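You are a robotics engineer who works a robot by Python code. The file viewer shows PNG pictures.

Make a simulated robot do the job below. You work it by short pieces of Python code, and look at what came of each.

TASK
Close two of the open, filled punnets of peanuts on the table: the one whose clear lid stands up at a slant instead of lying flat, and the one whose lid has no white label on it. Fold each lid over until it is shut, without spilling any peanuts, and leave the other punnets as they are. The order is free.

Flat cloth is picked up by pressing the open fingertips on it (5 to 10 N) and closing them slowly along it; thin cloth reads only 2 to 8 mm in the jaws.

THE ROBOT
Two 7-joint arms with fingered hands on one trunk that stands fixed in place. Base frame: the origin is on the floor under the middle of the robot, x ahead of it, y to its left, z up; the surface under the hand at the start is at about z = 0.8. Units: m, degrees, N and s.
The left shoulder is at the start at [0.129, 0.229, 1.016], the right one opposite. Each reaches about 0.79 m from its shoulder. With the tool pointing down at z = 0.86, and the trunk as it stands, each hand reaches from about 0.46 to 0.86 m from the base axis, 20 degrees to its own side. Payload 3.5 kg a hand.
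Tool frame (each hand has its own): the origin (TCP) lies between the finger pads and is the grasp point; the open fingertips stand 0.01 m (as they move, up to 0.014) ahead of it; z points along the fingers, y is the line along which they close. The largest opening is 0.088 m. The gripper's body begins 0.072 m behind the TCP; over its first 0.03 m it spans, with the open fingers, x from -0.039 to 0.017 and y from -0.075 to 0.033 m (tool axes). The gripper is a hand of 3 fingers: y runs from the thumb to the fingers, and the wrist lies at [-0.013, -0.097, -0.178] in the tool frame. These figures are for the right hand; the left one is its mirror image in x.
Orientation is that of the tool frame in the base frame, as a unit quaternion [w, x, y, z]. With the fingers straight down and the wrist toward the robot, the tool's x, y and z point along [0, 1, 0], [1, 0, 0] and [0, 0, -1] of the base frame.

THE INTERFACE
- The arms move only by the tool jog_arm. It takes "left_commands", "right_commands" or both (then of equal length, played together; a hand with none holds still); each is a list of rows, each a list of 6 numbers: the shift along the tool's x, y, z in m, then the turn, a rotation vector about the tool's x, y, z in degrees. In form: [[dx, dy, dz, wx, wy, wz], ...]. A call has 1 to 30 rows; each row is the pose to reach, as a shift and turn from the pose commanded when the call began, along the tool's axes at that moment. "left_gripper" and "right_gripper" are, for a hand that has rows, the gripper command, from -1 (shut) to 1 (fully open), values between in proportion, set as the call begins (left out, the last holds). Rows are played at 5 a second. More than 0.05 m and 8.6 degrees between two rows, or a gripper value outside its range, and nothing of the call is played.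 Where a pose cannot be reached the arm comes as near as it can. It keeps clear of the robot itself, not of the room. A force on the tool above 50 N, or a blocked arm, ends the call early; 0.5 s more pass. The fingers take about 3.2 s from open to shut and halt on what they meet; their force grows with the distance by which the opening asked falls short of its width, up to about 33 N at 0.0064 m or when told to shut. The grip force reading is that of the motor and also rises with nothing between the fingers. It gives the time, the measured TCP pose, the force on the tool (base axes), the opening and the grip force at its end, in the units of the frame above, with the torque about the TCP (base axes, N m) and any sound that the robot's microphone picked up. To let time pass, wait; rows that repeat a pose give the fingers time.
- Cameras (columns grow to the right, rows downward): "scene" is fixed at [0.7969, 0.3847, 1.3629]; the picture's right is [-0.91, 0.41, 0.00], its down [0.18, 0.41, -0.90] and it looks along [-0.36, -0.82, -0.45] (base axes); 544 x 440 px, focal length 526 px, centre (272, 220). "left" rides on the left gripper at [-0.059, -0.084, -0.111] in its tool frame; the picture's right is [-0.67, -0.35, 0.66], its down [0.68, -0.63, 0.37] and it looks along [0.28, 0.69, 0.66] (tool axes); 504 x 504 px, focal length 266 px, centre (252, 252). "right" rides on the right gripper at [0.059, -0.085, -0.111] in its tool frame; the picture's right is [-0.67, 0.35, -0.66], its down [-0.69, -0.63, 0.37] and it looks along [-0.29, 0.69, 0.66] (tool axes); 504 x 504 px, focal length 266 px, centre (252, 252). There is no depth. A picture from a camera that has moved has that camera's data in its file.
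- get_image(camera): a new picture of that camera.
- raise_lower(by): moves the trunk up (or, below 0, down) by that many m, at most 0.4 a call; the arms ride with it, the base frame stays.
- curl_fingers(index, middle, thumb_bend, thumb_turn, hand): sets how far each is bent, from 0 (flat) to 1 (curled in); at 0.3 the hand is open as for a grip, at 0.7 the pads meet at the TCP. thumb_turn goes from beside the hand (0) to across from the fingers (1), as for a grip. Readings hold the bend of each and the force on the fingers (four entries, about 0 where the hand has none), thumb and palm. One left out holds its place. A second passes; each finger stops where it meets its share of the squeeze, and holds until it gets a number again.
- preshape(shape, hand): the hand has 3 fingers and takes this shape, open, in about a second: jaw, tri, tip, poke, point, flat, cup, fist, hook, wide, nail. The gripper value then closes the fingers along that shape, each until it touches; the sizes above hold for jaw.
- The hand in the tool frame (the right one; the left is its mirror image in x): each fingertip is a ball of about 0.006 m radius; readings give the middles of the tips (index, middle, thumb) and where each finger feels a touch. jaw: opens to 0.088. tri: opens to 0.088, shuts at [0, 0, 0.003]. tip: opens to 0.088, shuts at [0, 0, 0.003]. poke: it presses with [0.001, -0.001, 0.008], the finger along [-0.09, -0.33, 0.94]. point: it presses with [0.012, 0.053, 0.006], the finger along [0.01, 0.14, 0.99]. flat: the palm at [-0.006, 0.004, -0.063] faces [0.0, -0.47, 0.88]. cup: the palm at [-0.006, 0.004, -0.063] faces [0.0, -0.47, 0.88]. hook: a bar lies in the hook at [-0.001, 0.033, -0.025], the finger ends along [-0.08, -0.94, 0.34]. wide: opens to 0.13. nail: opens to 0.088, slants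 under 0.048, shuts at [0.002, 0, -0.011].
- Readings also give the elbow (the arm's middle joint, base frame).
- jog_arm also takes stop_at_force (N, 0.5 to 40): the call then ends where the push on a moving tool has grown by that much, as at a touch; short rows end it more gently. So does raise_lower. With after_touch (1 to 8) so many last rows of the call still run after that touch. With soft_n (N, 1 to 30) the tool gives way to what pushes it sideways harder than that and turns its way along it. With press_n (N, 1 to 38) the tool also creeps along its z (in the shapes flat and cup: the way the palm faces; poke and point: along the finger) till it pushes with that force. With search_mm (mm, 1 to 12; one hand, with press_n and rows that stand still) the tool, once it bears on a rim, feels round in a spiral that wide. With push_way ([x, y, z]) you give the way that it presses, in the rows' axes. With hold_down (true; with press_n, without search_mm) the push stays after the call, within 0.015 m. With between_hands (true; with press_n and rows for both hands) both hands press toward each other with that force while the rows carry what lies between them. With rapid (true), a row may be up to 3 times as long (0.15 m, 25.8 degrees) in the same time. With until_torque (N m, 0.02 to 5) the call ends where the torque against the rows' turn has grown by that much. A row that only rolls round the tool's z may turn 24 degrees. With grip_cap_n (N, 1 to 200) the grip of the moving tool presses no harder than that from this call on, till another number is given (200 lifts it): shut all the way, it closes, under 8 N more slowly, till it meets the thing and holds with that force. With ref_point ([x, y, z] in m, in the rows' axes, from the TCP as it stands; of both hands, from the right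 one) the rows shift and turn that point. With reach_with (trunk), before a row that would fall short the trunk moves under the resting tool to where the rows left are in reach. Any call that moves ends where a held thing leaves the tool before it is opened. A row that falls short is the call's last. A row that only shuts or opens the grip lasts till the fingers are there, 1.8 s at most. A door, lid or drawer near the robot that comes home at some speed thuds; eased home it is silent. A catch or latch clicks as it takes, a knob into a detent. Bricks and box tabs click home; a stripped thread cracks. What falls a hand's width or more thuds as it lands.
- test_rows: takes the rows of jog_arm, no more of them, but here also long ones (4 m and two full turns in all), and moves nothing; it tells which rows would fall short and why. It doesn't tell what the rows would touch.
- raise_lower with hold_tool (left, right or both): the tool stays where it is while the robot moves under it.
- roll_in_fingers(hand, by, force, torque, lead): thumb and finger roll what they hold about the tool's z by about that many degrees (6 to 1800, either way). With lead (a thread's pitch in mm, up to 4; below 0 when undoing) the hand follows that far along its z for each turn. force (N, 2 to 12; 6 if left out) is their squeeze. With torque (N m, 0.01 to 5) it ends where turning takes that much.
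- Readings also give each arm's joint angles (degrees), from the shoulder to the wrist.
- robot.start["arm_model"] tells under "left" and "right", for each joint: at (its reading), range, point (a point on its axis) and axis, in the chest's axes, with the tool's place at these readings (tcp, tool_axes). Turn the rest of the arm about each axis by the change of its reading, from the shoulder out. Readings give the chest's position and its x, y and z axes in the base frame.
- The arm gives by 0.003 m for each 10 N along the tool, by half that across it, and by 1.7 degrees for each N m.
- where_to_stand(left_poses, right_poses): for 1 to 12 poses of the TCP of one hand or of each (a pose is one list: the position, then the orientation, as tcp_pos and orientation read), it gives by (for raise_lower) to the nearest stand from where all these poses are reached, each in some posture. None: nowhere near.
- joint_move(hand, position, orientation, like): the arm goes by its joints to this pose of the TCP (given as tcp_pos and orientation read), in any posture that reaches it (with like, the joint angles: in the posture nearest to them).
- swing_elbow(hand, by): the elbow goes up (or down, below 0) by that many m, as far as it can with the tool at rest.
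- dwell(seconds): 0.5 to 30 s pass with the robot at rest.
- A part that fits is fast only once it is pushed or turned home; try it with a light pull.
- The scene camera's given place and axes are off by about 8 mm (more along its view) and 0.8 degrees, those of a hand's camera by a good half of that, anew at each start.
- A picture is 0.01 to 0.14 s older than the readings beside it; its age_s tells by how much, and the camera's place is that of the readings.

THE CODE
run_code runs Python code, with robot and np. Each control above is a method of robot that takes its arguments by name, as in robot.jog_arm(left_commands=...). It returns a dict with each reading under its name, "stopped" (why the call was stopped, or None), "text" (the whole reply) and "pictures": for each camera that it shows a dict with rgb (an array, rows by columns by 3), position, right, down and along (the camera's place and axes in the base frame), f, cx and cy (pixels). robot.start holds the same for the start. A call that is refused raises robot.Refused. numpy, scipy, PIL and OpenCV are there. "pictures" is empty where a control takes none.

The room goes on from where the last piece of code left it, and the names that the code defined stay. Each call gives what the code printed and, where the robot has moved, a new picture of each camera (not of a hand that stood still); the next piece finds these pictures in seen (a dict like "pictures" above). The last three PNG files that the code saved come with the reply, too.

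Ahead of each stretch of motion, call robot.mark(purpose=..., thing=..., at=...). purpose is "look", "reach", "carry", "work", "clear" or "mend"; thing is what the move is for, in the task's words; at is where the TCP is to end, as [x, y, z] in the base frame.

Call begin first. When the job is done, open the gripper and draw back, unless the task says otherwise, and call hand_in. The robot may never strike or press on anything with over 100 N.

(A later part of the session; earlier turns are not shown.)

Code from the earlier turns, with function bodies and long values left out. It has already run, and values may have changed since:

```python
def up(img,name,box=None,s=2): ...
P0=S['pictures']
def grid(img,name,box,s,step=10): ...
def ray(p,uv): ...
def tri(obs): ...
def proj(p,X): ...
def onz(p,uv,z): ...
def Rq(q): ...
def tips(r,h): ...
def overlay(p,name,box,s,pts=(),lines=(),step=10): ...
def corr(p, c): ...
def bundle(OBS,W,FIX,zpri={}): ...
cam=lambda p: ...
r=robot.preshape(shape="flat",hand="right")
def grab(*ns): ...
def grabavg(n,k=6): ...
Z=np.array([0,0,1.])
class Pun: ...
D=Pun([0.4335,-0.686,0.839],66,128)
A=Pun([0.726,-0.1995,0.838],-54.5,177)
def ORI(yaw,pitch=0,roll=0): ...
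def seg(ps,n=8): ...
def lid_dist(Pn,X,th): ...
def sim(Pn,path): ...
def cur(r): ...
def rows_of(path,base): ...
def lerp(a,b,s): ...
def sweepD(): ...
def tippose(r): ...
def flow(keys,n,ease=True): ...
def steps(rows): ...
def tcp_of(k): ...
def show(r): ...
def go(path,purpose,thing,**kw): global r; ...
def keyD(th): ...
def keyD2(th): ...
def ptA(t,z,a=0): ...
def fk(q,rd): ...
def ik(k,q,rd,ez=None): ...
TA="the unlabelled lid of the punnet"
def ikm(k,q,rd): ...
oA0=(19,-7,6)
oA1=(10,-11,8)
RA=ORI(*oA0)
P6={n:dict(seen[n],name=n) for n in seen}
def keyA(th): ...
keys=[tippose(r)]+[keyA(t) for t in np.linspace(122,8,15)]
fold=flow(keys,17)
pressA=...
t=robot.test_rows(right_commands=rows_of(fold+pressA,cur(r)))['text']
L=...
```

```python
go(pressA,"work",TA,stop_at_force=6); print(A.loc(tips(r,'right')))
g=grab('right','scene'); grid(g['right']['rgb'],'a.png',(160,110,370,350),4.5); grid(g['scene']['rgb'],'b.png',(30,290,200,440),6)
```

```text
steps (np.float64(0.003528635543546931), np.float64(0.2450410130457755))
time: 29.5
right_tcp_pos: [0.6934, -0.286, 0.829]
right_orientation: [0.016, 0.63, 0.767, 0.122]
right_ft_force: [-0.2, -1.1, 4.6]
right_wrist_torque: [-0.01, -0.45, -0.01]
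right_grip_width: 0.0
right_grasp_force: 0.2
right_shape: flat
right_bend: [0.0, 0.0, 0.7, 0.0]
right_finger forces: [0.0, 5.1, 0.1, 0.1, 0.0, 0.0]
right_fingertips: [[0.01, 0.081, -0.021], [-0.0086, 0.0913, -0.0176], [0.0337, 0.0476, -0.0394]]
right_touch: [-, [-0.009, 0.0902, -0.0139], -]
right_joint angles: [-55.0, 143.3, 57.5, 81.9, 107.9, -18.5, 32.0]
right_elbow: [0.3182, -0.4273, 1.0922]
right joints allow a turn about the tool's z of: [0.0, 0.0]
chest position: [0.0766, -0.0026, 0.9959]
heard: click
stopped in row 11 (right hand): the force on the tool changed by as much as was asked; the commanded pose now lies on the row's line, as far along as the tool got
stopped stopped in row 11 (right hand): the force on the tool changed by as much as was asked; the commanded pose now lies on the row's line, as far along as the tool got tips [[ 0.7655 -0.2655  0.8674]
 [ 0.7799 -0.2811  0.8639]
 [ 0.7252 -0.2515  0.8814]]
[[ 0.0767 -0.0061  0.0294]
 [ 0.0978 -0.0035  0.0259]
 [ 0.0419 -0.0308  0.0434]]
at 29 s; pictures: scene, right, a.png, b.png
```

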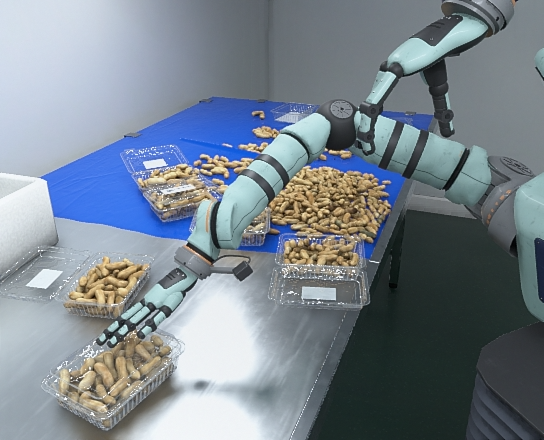

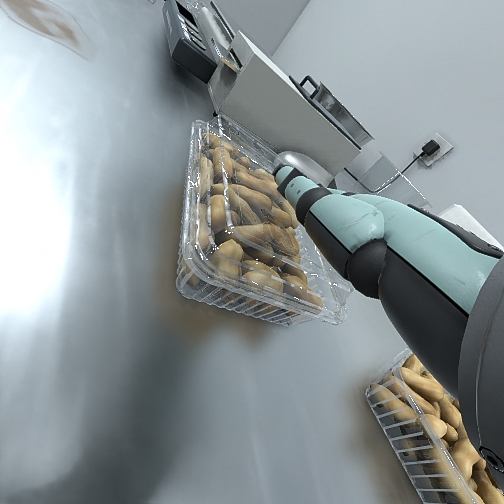

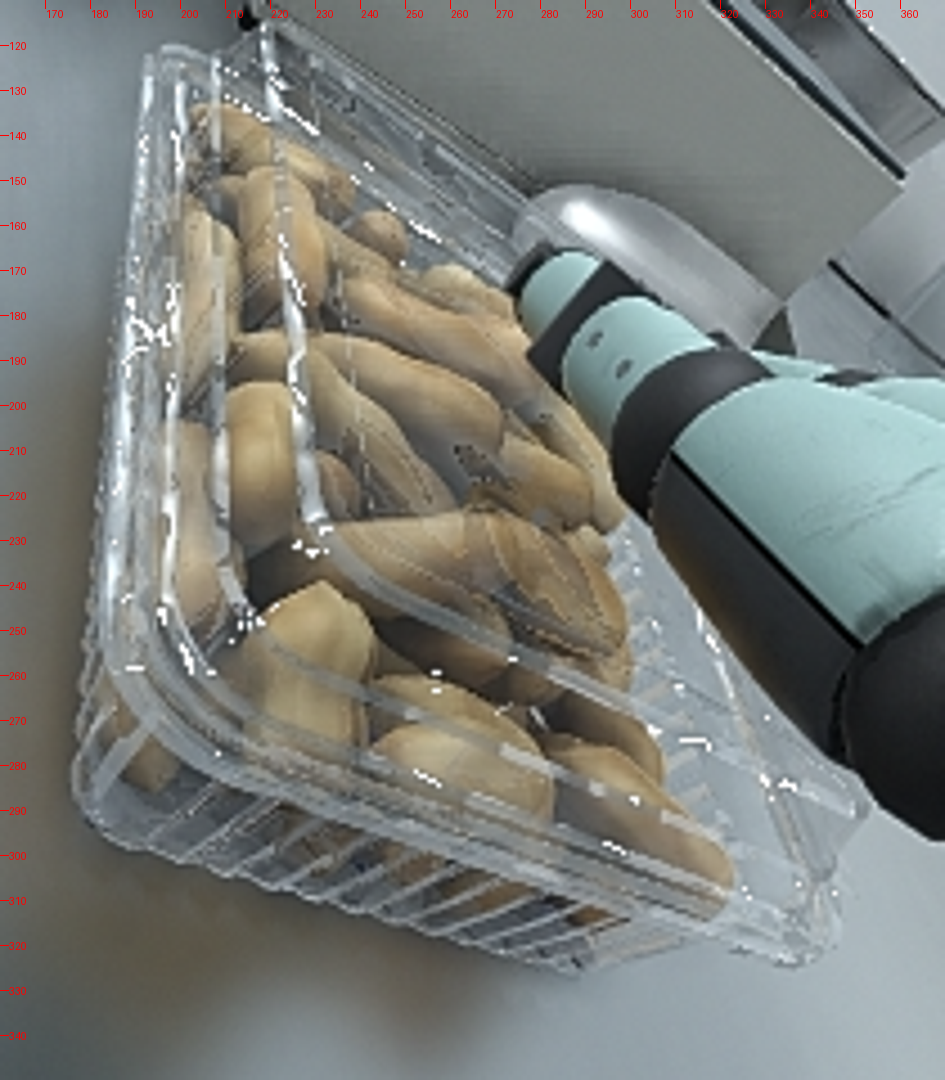

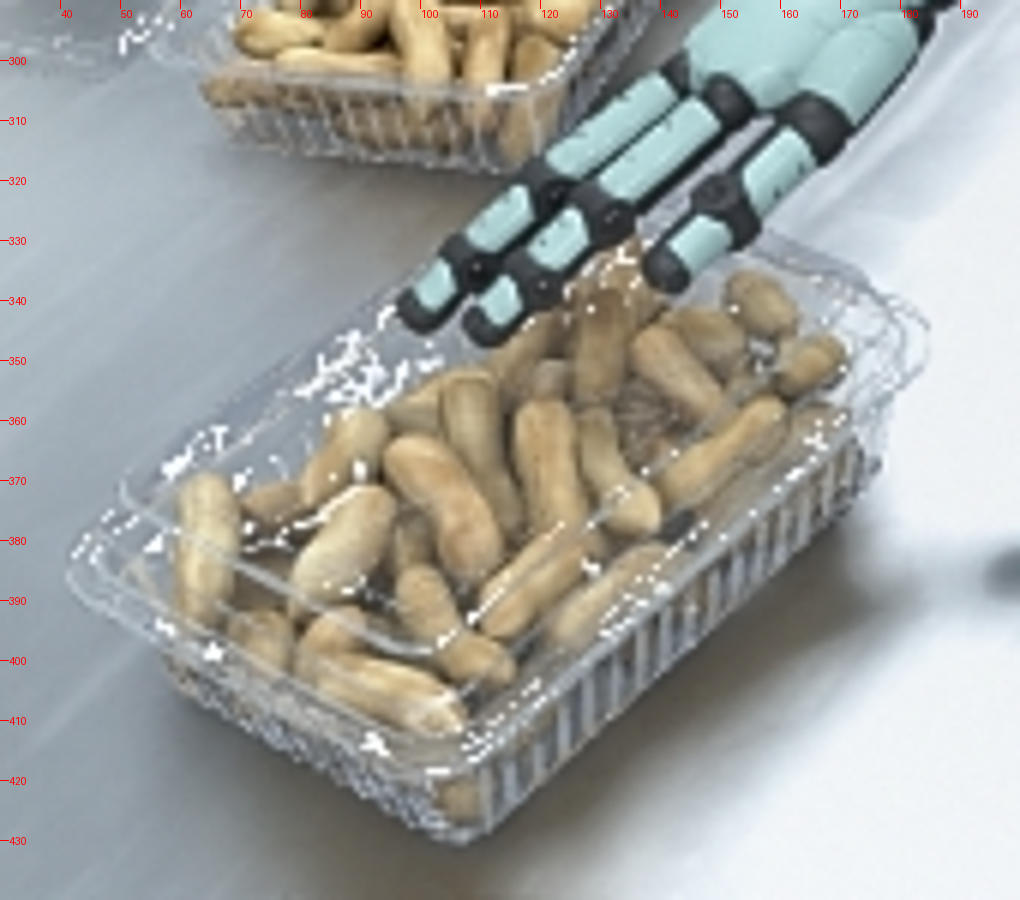

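```python
p7,R7=tippose(r)
go(flow([(p7,R7),(p7+Z*0.045+np.array([-0.008,0,0]),R7),(np.array([0.61,-0.24,1.0]),ORI(5,-8,6))],11),"clear",TA)
F={n:grabavg(n,3) for n in ('scene','left','right')}
both=np.concatenate([P0['scene']['rgb'][130:440,0:400],F['scene']['rgb'][130:440,0:400]],1); up(both,'a.png',s=2)
overlay(cam(F['scene']),'b.png',(30,300,200,440),6,[],A.lines(0))
overlay(cam(F['scene']),'c.png',(175,180,290,260),9,[],D.lines(0))
```

```text
steps (np.float64(0.03313655831477975), np.float64(1.0174040274272427))
time: 32.1
right_tcp_pos: [0.5266, -0.2369, 0.9765]
right_orientation: [0.002, 0.674, 0.734, 0.081]
right_ft_force: [-0.2, -0.8, 0.6]
right_wrist_torque: [-0.02, 0.01, 0.0]
right_grip_width: 0.0
right_grasp_force: 0.0
right_shape: flat
right_bend: [0.0, 0.0, 0.7, 0.0]
right_finger forces: [0.1, 0.0, 0.1, 0.0, 0.0, 0.0]
right_fingertips: [[0.01, 0.081, -0.021], [-0.0076, 0.0893, -0.0158], [0.0337, 0.0476, -0.0394]]
right_joint angles: [-15.1, 123.0, 55.9, 121.0, 107.0, -64.8, 76.8]
right_elbow: [0.2092, -0.4825, 1.1383]
right joints allow a turn about the tool's z of: [70.0, -70.0]
chest position: [0.077, -0.003, 0.9957]
stopped None tips [[ 0.6035 -0.2231  1.0081]
 [ 0.6139 -0.2393  1.0021]
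 [ 0.5662 -0.2044  1.0248]]
at 32 s; pictures: scene, right, a.png, b.png, c.png
```

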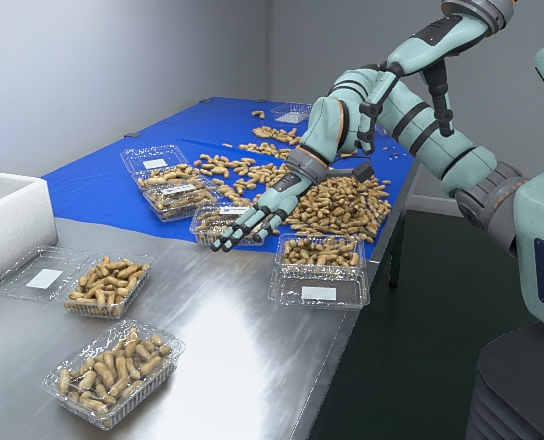

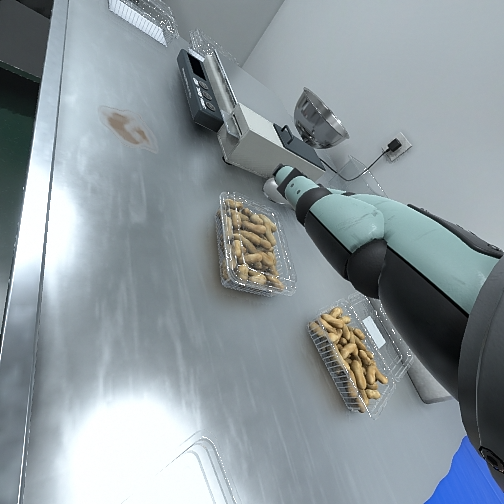

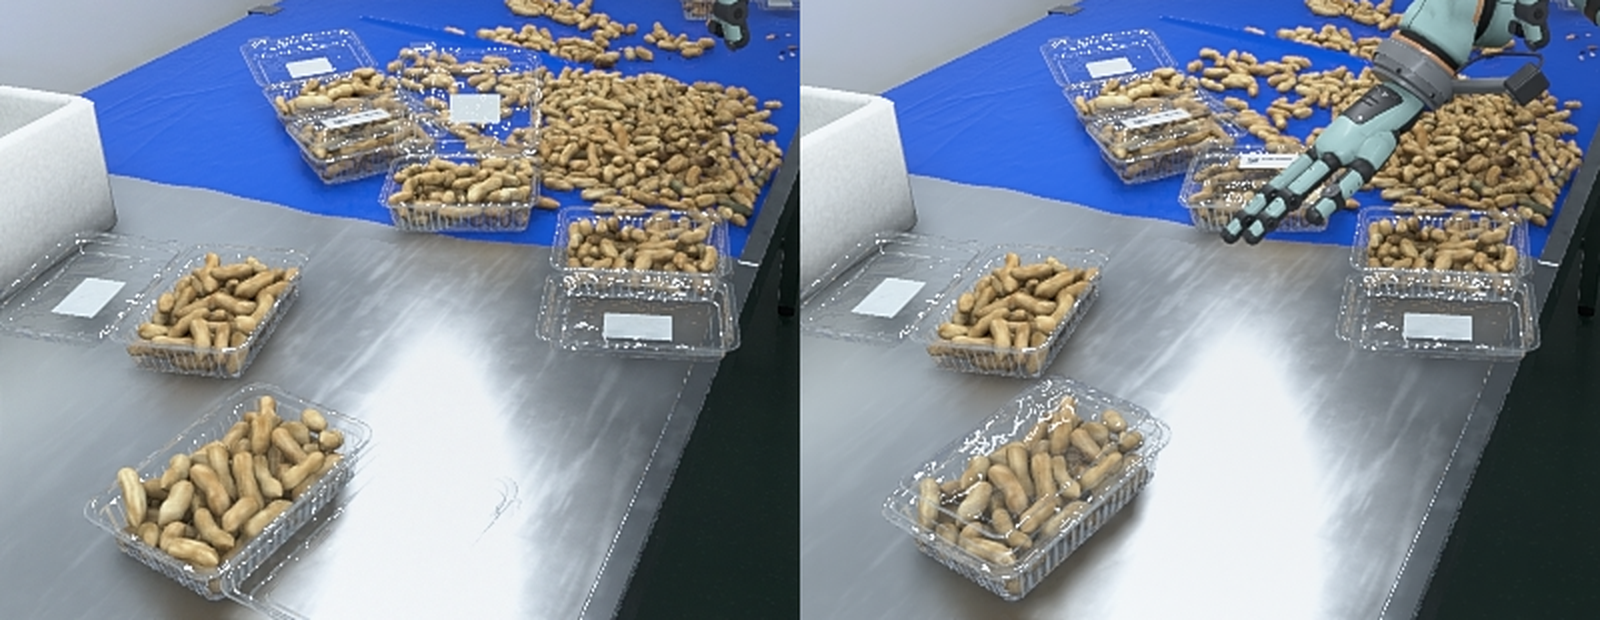

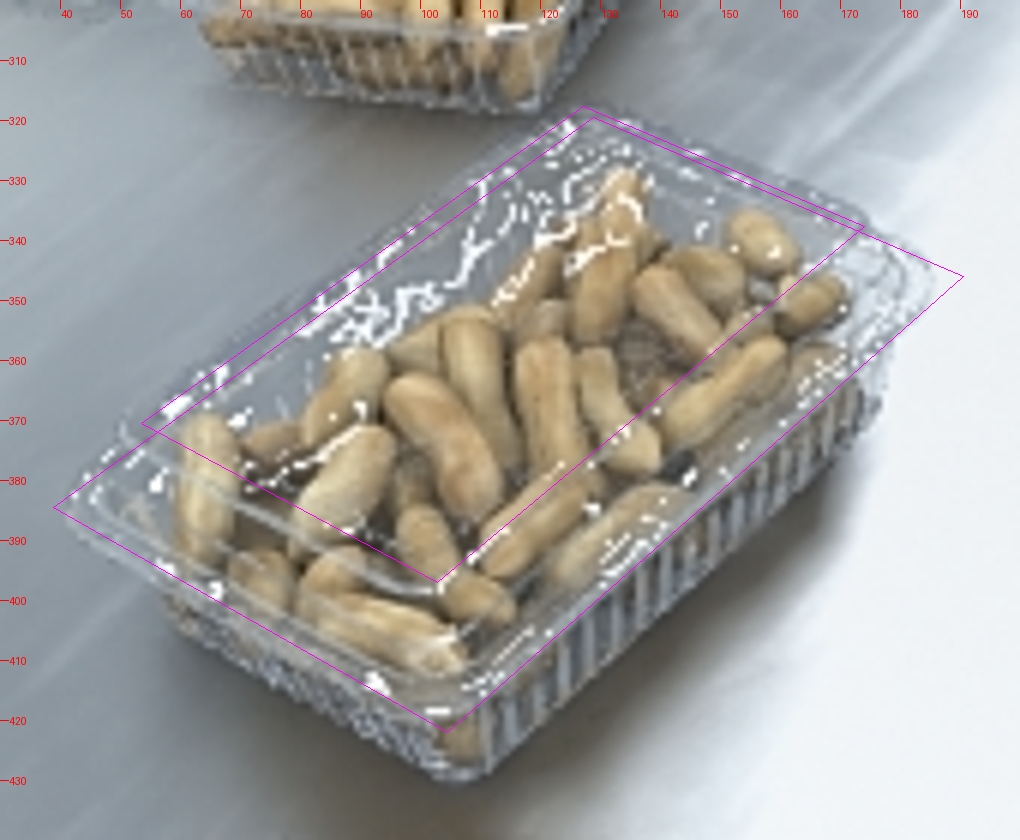

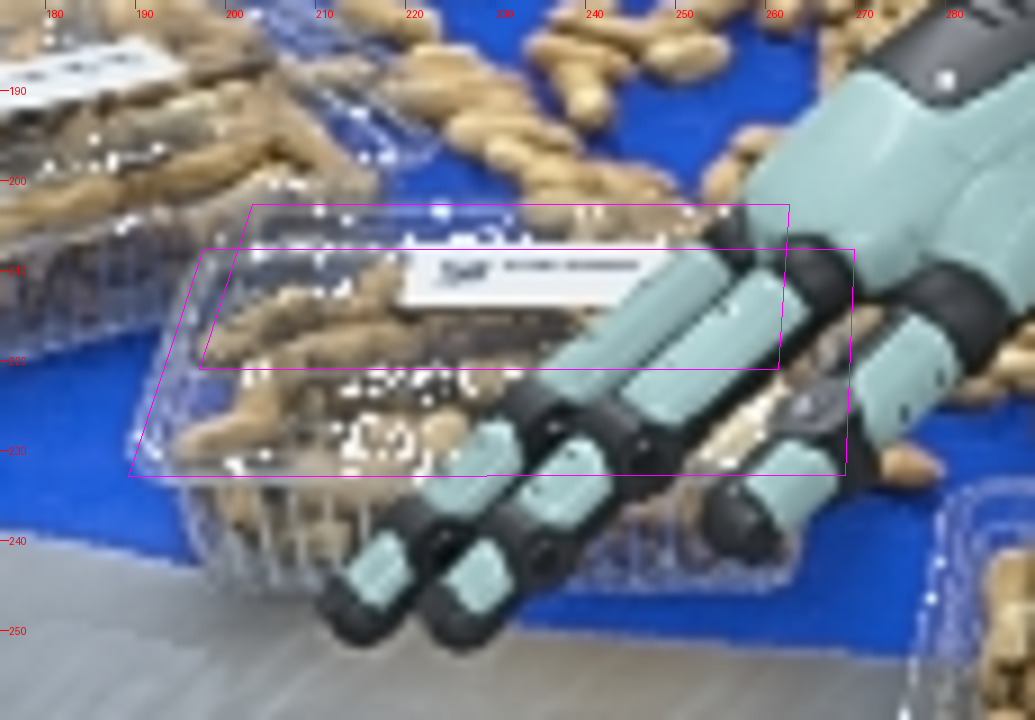

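Request:
hand_in()

```text
Handed in.
```

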